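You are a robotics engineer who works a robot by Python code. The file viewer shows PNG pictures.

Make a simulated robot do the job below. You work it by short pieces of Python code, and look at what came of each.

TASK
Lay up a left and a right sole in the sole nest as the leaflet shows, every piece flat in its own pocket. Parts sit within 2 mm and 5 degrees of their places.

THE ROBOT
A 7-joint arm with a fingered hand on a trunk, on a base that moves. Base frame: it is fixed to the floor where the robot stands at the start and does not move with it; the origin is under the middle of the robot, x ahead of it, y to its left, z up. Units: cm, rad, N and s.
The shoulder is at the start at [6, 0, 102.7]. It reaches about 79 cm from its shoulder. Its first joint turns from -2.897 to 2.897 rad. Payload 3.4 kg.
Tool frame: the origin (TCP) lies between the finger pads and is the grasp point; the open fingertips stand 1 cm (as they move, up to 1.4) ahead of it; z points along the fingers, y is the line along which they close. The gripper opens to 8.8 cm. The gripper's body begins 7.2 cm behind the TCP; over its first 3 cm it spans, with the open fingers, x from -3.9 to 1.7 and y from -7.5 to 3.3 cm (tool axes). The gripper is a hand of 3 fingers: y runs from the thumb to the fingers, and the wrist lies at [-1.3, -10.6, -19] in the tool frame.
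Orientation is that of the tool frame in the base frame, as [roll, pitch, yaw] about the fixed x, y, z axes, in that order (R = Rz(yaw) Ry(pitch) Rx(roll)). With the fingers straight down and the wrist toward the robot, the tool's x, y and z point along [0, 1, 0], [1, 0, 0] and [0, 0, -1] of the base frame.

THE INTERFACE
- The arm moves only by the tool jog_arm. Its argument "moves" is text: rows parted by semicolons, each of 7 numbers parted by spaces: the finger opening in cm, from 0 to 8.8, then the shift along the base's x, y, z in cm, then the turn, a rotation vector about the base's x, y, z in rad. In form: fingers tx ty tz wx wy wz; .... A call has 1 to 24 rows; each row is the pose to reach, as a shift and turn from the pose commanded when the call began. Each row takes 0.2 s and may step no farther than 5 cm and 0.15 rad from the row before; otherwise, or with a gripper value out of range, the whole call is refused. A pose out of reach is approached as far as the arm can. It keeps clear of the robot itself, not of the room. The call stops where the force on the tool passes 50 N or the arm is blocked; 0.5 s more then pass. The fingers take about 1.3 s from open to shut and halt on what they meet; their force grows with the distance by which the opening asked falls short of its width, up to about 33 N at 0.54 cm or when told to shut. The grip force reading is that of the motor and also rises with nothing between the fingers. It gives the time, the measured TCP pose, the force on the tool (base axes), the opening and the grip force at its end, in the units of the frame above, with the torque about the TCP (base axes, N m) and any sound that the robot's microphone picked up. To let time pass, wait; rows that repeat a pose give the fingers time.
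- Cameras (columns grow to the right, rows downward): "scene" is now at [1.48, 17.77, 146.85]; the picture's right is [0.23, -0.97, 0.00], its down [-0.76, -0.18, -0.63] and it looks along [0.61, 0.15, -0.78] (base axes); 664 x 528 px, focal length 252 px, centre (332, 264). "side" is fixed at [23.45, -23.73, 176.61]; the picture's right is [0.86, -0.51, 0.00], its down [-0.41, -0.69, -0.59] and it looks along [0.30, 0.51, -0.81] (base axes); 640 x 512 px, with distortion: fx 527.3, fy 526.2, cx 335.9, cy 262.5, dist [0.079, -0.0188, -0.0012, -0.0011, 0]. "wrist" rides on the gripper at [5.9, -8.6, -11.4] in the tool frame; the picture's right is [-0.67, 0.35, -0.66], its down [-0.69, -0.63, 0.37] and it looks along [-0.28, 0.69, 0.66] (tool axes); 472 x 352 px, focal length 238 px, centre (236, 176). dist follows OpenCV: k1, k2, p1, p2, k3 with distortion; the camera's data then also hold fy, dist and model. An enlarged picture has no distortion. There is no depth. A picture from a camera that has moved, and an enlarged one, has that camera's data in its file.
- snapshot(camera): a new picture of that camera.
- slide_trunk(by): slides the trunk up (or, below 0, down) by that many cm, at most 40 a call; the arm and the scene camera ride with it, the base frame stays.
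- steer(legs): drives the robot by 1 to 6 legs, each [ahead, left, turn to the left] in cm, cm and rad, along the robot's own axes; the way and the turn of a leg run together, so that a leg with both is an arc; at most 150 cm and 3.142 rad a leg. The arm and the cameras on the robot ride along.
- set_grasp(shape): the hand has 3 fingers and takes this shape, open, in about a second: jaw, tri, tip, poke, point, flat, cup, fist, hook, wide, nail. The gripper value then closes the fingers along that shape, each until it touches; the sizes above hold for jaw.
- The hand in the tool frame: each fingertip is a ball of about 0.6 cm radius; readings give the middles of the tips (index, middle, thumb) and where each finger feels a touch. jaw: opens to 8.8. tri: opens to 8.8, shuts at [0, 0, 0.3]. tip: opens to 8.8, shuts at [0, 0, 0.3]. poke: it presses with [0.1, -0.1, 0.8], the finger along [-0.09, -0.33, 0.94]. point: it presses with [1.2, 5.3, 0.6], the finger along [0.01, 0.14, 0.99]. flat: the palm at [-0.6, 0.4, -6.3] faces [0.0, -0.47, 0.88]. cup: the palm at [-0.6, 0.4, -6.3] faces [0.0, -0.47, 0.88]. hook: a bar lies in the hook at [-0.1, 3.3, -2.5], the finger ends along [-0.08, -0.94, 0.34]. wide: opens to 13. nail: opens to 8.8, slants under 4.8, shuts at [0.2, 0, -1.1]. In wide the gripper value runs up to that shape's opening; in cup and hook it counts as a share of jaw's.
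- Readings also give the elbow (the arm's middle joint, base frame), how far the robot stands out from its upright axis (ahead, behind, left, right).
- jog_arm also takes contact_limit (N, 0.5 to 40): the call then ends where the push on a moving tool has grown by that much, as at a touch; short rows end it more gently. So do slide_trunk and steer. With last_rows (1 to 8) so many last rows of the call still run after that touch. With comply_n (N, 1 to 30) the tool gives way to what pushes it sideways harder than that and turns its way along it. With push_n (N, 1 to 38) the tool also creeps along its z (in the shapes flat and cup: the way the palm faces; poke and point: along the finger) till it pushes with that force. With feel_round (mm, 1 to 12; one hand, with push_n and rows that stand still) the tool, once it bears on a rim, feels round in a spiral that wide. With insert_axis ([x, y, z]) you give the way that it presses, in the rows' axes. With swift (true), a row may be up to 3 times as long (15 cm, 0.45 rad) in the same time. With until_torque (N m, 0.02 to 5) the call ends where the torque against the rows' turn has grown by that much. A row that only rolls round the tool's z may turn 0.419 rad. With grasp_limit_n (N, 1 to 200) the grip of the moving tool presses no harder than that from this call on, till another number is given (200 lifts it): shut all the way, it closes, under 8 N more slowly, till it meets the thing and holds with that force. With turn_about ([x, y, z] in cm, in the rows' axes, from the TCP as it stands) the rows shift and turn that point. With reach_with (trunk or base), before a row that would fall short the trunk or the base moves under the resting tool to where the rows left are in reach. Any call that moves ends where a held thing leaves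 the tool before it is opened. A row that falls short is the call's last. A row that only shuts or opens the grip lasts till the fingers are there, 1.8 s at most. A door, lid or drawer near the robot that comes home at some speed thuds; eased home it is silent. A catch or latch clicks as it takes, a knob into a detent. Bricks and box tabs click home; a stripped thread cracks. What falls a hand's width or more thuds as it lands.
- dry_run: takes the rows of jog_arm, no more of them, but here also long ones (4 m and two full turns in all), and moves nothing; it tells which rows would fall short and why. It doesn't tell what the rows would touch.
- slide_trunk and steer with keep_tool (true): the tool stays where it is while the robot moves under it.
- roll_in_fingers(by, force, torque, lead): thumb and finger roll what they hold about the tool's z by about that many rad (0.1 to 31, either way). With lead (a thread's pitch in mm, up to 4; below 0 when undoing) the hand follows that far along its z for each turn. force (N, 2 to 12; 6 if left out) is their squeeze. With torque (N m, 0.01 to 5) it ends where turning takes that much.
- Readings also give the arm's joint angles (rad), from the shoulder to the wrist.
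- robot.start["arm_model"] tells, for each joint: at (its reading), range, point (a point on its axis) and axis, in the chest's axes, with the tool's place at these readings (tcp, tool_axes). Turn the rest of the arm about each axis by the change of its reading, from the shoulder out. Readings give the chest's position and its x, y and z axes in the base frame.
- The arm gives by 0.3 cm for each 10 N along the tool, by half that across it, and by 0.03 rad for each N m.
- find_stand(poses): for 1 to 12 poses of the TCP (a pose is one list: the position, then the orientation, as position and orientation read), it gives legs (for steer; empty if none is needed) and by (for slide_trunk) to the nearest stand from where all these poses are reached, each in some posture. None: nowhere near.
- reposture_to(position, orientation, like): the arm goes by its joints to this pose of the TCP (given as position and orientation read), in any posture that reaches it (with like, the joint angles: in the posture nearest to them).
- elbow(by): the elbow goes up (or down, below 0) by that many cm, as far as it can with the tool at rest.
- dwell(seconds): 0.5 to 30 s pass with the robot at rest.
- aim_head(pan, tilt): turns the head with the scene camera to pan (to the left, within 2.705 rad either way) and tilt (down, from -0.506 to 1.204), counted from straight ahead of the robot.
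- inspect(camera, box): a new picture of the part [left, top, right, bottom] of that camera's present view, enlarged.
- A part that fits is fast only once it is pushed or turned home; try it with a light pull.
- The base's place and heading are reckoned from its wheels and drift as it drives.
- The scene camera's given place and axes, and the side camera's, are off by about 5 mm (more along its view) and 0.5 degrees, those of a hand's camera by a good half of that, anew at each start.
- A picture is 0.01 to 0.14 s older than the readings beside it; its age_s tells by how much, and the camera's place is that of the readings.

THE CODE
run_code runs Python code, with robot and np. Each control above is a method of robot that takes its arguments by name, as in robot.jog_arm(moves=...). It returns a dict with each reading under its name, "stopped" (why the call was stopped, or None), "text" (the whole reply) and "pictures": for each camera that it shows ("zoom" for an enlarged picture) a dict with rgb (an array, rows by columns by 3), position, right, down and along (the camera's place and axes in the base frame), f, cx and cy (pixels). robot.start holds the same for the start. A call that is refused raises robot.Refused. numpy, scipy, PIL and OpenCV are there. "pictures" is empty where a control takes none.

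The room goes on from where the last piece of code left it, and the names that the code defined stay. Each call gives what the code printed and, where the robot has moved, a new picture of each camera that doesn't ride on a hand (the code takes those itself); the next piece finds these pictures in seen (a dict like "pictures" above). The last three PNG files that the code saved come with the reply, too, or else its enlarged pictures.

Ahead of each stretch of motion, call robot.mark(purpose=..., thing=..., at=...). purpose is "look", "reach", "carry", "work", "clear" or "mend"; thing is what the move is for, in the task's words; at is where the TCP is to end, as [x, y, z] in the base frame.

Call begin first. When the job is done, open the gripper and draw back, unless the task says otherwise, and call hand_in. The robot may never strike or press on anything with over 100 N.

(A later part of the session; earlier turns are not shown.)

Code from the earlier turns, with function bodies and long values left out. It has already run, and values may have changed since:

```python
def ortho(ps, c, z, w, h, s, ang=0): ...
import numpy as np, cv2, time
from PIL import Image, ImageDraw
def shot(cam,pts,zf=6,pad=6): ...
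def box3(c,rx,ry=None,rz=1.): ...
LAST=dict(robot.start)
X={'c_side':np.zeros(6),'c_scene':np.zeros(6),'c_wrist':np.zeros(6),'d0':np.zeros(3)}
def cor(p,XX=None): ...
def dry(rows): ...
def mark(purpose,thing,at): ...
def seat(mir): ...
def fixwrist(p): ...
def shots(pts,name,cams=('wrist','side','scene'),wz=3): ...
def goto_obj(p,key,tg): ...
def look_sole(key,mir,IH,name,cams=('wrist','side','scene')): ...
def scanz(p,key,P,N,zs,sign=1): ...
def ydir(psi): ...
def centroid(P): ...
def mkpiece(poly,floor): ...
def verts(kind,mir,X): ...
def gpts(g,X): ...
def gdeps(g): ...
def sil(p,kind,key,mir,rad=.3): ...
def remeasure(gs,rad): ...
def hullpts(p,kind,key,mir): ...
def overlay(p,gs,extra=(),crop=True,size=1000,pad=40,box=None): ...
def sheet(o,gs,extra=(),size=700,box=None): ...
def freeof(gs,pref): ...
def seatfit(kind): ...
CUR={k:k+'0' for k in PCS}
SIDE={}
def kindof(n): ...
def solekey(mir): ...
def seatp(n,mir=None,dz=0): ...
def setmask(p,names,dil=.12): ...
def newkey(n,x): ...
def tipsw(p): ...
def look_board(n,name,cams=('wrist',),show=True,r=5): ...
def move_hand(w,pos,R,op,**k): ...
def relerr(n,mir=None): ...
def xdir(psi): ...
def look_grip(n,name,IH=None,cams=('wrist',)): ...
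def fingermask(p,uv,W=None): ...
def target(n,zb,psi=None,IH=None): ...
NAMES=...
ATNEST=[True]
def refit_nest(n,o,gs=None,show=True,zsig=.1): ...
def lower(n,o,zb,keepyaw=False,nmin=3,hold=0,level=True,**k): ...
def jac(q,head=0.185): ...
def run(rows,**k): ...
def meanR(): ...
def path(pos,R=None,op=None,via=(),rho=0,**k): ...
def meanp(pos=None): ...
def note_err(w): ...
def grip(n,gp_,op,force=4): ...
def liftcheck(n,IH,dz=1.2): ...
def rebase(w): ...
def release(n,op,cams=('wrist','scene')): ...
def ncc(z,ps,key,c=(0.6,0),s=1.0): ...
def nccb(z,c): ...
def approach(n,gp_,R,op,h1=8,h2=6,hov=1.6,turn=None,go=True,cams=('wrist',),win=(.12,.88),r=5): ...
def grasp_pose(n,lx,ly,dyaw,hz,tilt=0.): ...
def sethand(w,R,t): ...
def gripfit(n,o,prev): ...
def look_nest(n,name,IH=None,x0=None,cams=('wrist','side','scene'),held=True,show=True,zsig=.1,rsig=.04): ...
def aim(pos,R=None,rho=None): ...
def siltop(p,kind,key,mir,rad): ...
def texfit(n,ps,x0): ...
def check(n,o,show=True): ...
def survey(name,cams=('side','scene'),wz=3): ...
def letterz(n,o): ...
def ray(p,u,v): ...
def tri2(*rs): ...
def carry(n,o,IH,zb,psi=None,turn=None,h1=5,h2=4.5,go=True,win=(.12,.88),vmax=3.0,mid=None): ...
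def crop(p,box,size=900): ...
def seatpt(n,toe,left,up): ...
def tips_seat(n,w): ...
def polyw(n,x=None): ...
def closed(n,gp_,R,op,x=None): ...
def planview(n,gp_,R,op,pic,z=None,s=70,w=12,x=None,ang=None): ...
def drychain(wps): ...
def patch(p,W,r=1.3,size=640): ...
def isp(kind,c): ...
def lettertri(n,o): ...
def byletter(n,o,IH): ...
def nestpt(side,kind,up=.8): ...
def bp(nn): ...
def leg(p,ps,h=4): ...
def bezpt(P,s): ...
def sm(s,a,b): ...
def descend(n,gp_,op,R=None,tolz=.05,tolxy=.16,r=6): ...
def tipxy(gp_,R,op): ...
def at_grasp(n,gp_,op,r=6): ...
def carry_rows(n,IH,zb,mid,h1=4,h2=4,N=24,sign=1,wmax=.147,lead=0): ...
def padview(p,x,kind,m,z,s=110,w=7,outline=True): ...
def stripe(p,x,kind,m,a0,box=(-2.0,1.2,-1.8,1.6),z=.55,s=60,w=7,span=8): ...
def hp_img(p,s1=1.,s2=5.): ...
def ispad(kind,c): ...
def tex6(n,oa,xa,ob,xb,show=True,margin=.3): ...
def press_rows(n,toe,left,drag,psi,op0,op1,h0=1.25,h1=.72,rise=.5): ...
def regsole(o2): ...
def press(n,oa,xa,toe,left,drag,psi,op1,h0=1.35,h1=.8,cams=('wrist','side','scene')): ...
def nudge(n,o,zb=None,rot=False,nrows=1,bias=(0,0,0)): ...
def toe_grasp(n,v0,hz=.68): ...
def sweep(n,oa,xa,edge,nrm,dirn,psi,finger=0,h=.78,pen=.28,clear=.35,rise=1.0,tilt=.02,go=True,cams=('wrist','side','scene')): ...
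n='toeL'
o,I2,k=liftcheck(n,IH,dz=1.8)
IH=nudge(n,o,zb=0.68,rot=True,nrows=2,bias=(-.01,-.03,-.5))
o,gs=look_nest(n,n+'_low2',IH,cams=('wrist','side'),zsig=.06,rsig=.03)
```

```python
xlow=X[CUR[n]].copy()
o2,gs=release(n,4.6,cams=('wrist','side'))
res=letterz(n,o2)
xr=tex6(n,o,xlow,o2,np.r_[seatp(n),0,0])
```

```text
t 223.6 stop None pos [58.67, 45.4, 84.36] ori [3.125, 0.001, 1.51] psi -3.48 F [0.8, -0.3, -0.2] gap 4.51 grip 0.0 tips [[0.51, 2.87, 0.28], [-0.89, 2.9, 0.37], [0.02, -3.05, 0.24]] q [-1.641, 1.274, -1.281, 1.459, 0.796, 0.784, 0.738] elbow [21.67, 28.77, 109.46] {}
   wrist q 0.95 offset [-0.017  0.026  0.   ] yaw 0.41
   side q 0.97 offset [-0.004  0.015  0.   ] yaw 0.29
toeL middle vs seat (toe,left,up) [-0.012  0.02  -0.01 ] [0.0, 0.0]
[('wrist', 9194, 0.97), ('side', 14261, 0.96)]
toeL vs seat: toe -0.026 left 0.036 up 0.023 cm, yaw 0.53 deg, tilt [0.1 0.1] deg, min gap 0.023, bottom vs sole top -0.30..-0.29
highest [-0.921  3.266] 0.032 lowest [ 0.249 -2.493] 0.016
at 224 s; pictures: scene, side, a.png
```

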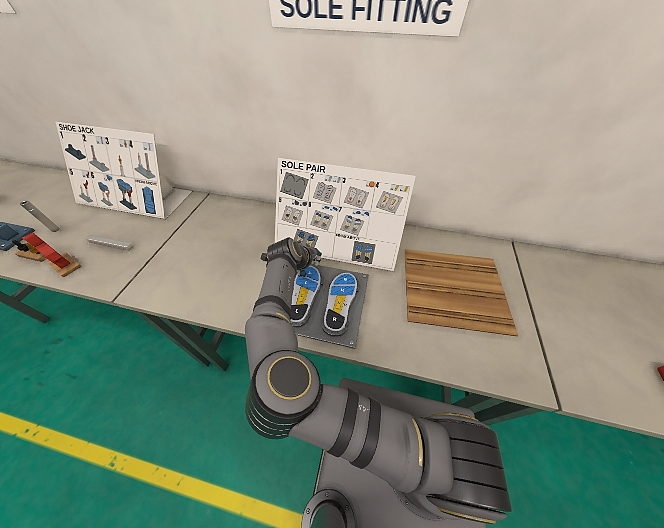

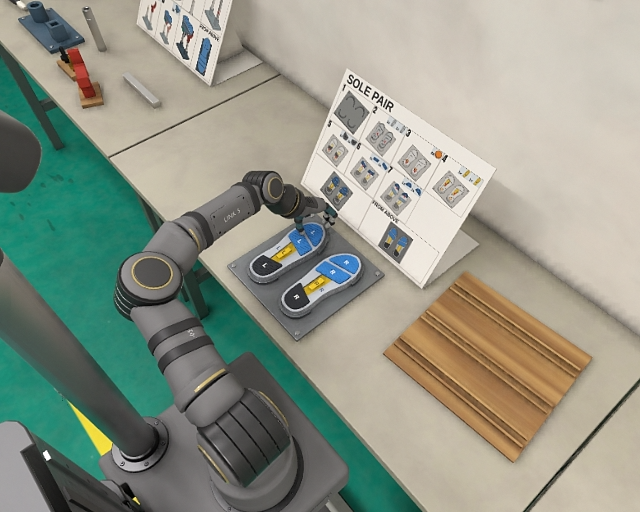

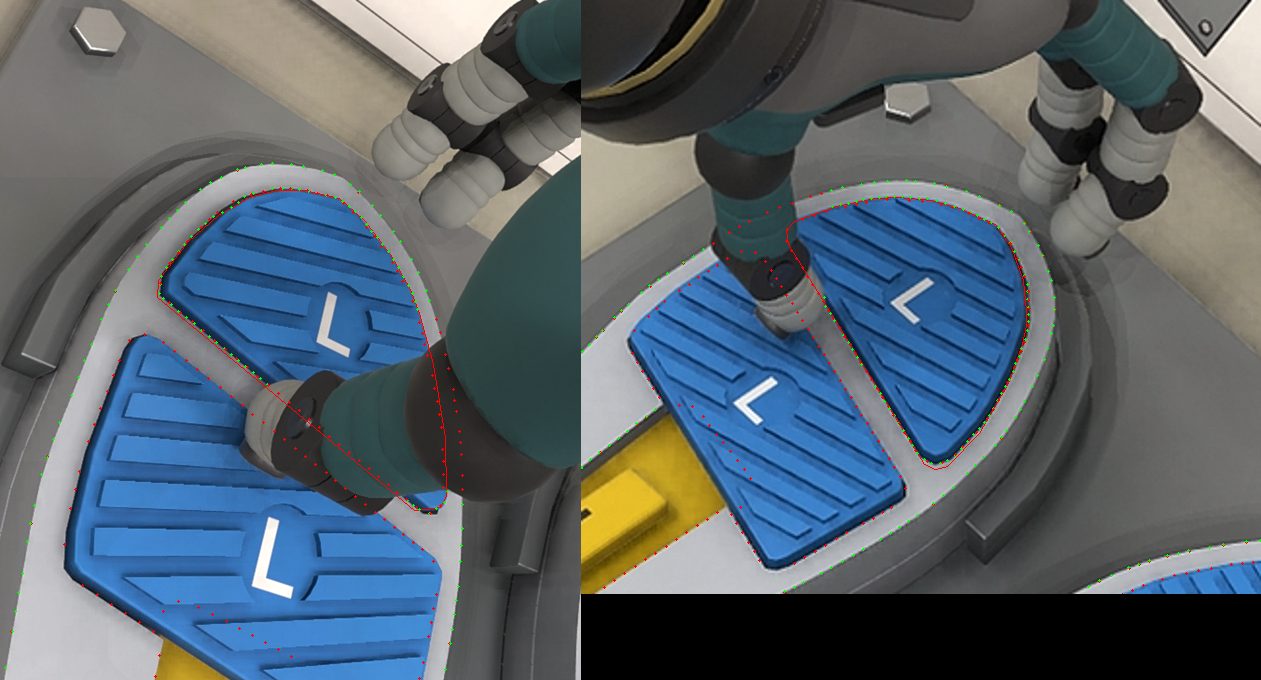

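```python
p0=np.array(LAST['position']);t=np.array([48.,57,99])
rows=path(t,None,8.0,via=[p0+[0,0,7]],vmax=3.2,opwin=(.25,.9));print(np.round(rows,1)[:,:4].tolist());d=dry(rows)
if 'every row' in d['text']:
    mark('clear',NAMES[n],t);run(rows)
    ATNEST[0]=True
    os_,gs_=survey('final')
    for nn in('heelL','heelR','shankL','shankR','ballL','ballR','toeL','toeR'): letterz(nn,os_)
    c=(X['soleL'][:3]+X['soleR'][:3])/2
    Image.fromarray(np.hstack([ortho(cor(os_[k]),c,c[2]+.2,24,25,38,.186) for k in('side','scene')])).save('b.png')
    w=shot('side',box3([74,43,93],8,24,14),4,pad=4);im=Image.fromarray(w['rgb']);im.resize((im.size[0]*2,im.size[1]*2),Image.LANCZOS).save('c.png')
```

```text
[[4.6, -0.0, 0.0, 0.4], [4.6, -0.1, 0.1, 1.6], [4.6, -0.6, 0.7, 3.5], [4.8, -1.7, 1.9, 5.8], [5.5, -3.2, 3.6, 8.0], [6.3, -4.9, 5.4, 10.0], [7.0, -6.8, 7.4, 11.7], [7.7, -8.4, 9.2, 13.1], [8.0, -9.6, 10.5, 14.0], [8.0, -10.4, 11.3, 14.6], [8.0, -10.6, 11.6, 14.7]]
every row is in reach
fingertips at the last pose, as now bent (base frame): [[50.8, 57.3, 98.7], [50.8, 55.9, 98.7], [45.0, 57.2, 98.7]]
t 226.2 stop None pos [47.87, 57.02, 99.13] ori [3.128, 0.003, 1.507] psi -3.65 F [0.0, 0.1, -0.4] gap 8.03 grip 0.0 tips [[0.43, 4.66, 0.32], [-0.99, 4.57, 0.26], [0.0, -4.61, 0.23]] q [-1.51, 1.22, -1.403, 0.625, 0.639, 1.461, 1.105] elbow [24.88, 28.27, 111.15] {}
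soles vs seats [ 0.032 -0.02   1.161  0.013] [ 0.053 -0.035  1.172 -0.007]
   side q 0.99 offset [0.047 0.005 0.   ] yaw 0.81
   scene q 0.99 offset [0.051 0.016 0.   ] yaw 0.80
heelL middle vs seat (toe,left,up) [ 0.046  0.011 -0.004] [0.008, 0.008]
   side q 0.96 offset [0.022 0.    0.   ] yaw -1.69
   scene q 0.93 offset [0.022 0.    0.   ] yaw -2.71
heelR middle vs seat (toe,left,up) [ 0.013 -0.006  0.013] [0.004, 0.004]
   side q 0.99 offset [-0.047  0.012  0.   ] yaw 0.43
   scene q 1.00 offset [-0.049  0.028  0.   ] yaw 0.44
shankL middle vs seat (toe,left,up) [-0.044  0.026 -0.018] [0.006, 0.006]
   side q 1.00 offset [ 0.054 -0.021  0.   ] yaw -0.42
   scene q 1.00 offset [ 0.058 -0.017  0.   ] yaw -0.40
shankR middle vs seat (toe,left,up) [ 0.047 -0.023  0.008] [0.006, 0.006]
   side q 0.89 offset [0.102 0.004 0.   ] yaw 0.10
   scene q 0.89 offset [0.095 0.017 0.   ] yaw 0.16
ballL middle vs seat (toe,left,up) [ 0.102  0.016 -0.017] [0.004, 0.004]
   side q 0.91 offset [0.03  0.041 0.   ] yaw -0.08
   scene q 0.88 offset [0.008 0.044 0.   ] yaw -1.97
ballR middle vs seat (toe,left,up) [ 0.021  0.044 -0.012] [0.004, 0.004]
   side q 0.98 offset [0.011 0.008 0.   ] yaw 0.17
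   scene q 0.98 offset [0.003 0.019 0.   ] yaw 0.25
toeL middle vs seat (toe,left,up) [ 0.01   0.018 -0.014] [0.003, 0.003]
   side q 0.99 offset [ 0.031 -0.073  0.   ] yaw -0.36
   scene q 0.98 offset [ 0.036 -0.05   0.   ] yaw -0.34
toeR middle vs seat (toe,left,up) [ 0.044 -0.054 -0.026] [0.01, 0.01]
at 226 s; pictures: scene, side, b.png
```

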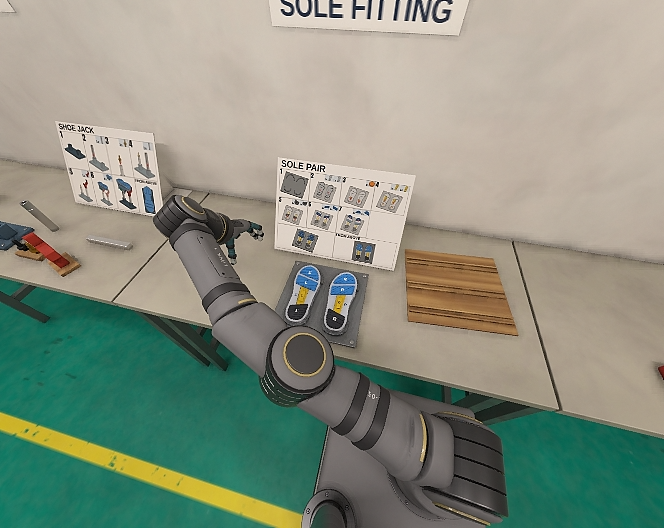

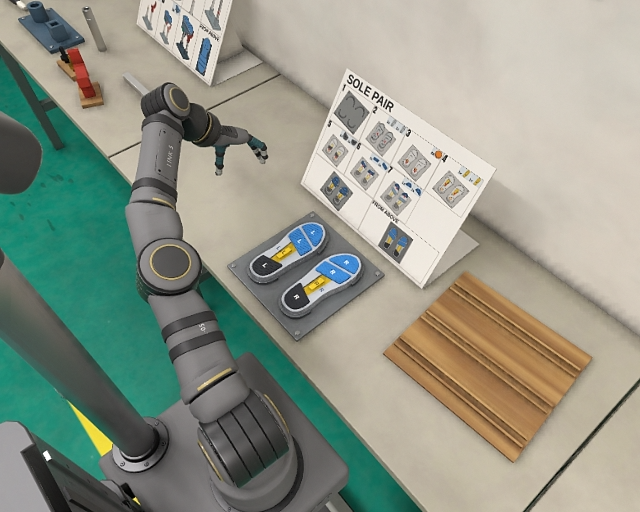

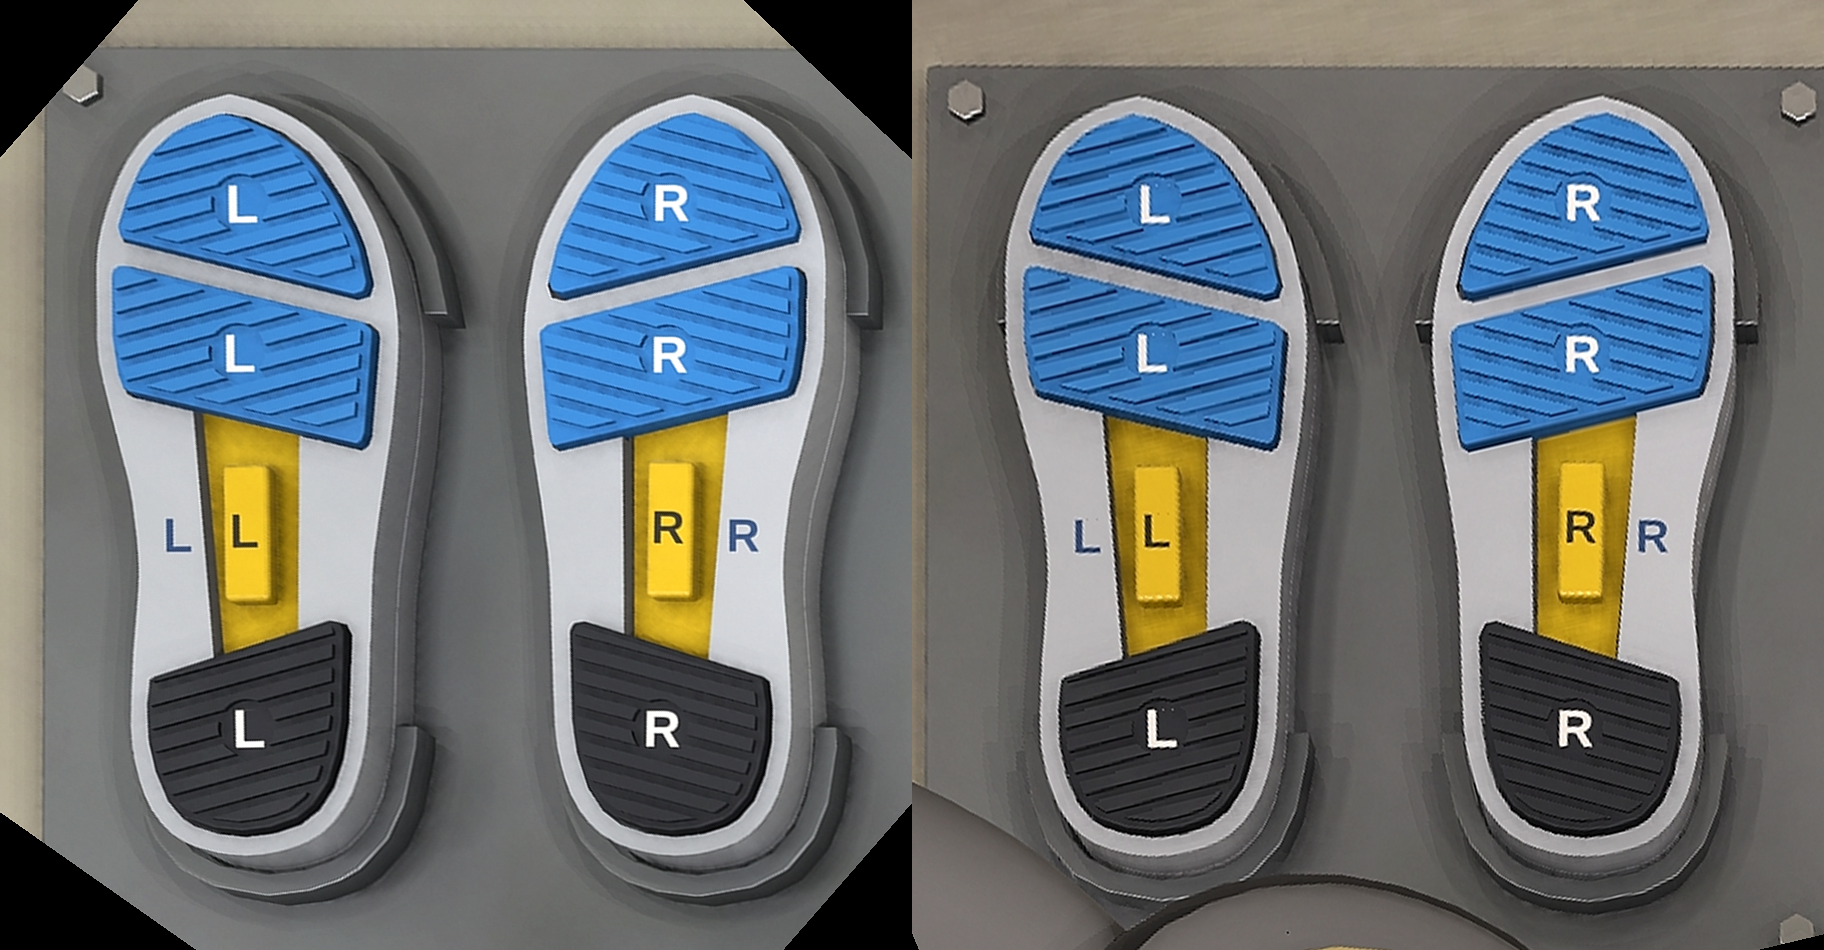

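```python
r1=robot.inspect(camera='scene',box=[265,150,425,278]);Image.fromarray(r1['pictures']['zoom']['rgb']).resize((1328,1056),Image.LANCZOS).save('a.png')
r2=robot.snapshot(camera='side');now=r2['pictures']['side']['rgb'];st=robot.start['pictures']['side']['rgb']
Image.fromarray(np.hstack([st,now])).save('b.png')
for nn in('heelL','heelR','shankL','shankR','ballL','ballR','toeL','toeR'):
    kind,m=kindof(nn)
    if kind=='heel': print(nn,[round(stripe(p,np.r_[seatp(nn),0,0],'heel',m,13 if m else -13,box=(-2.2,1.2,-1.8,1.8))[0]-(14.7 if m else -14.7),1) for p in os_.values()])
print(LAST['force'],LAST.get('touch'))
```

```text
heelL [np.float64(0.6), np.float64(0.7)]
heelR [np.float64(-0.4), np.float64(-0.5)]
[0.0, 0.1, -0.4] None
at 226 s; pictures: a.png, b.png
```

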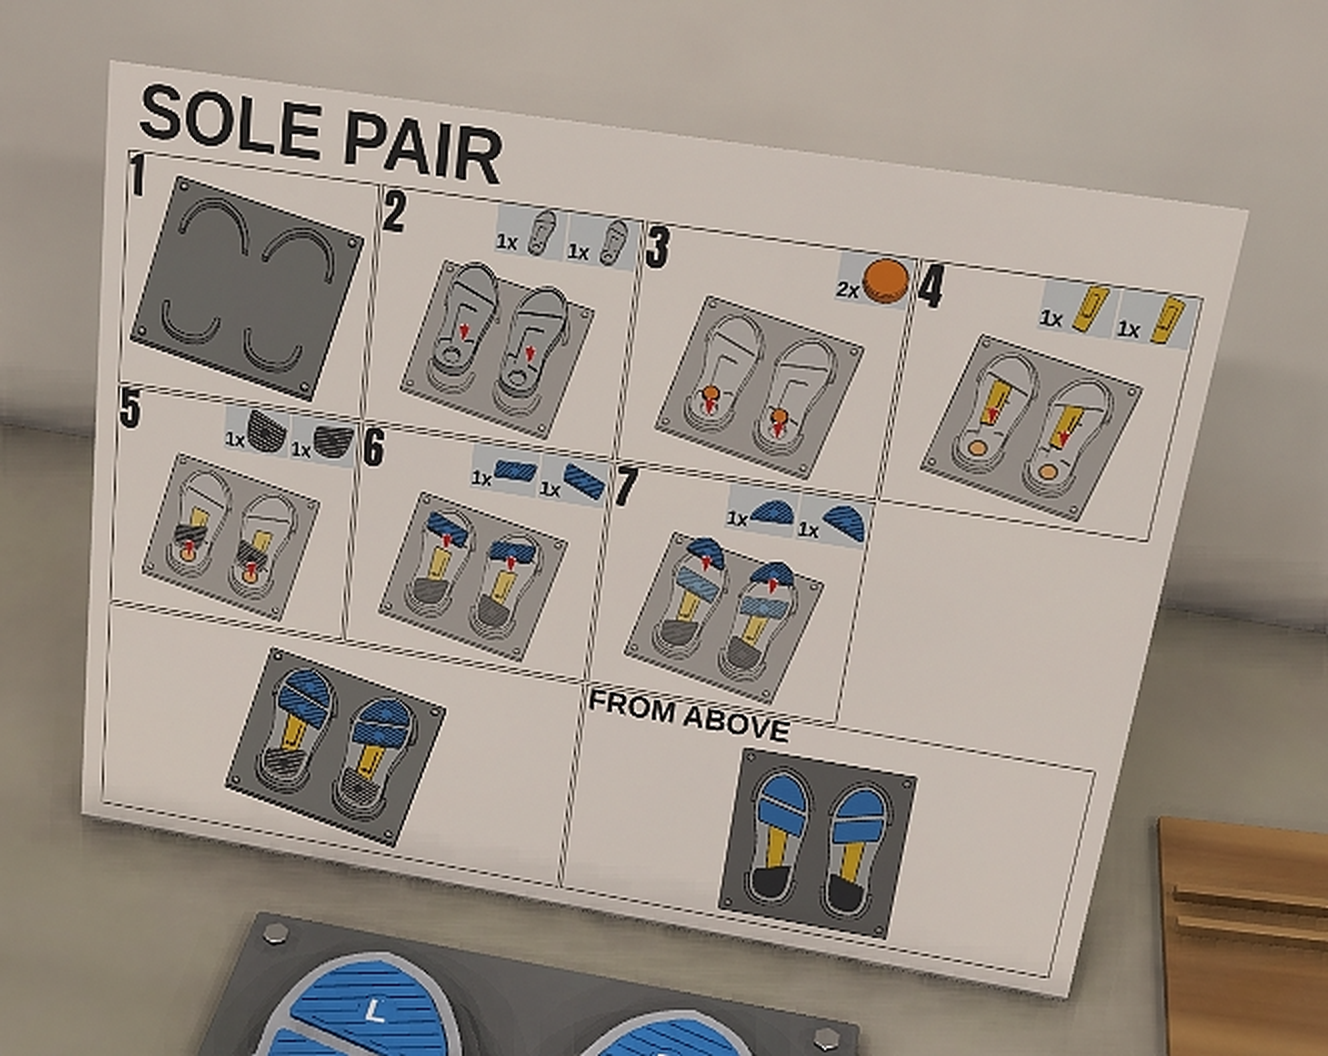

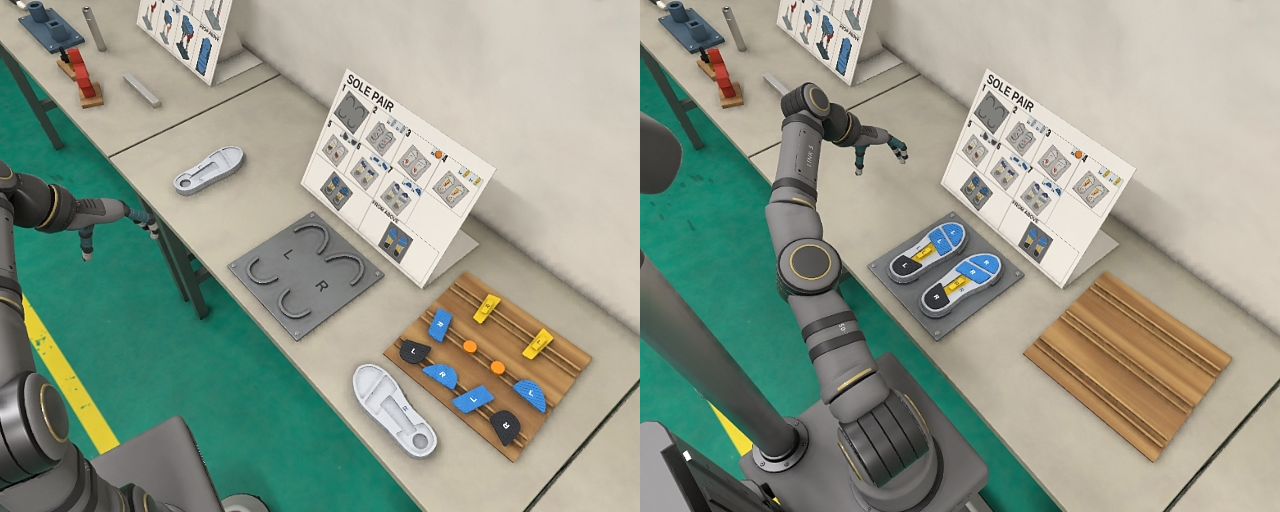

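Request:
hand_in()

```text
Handed in.
```

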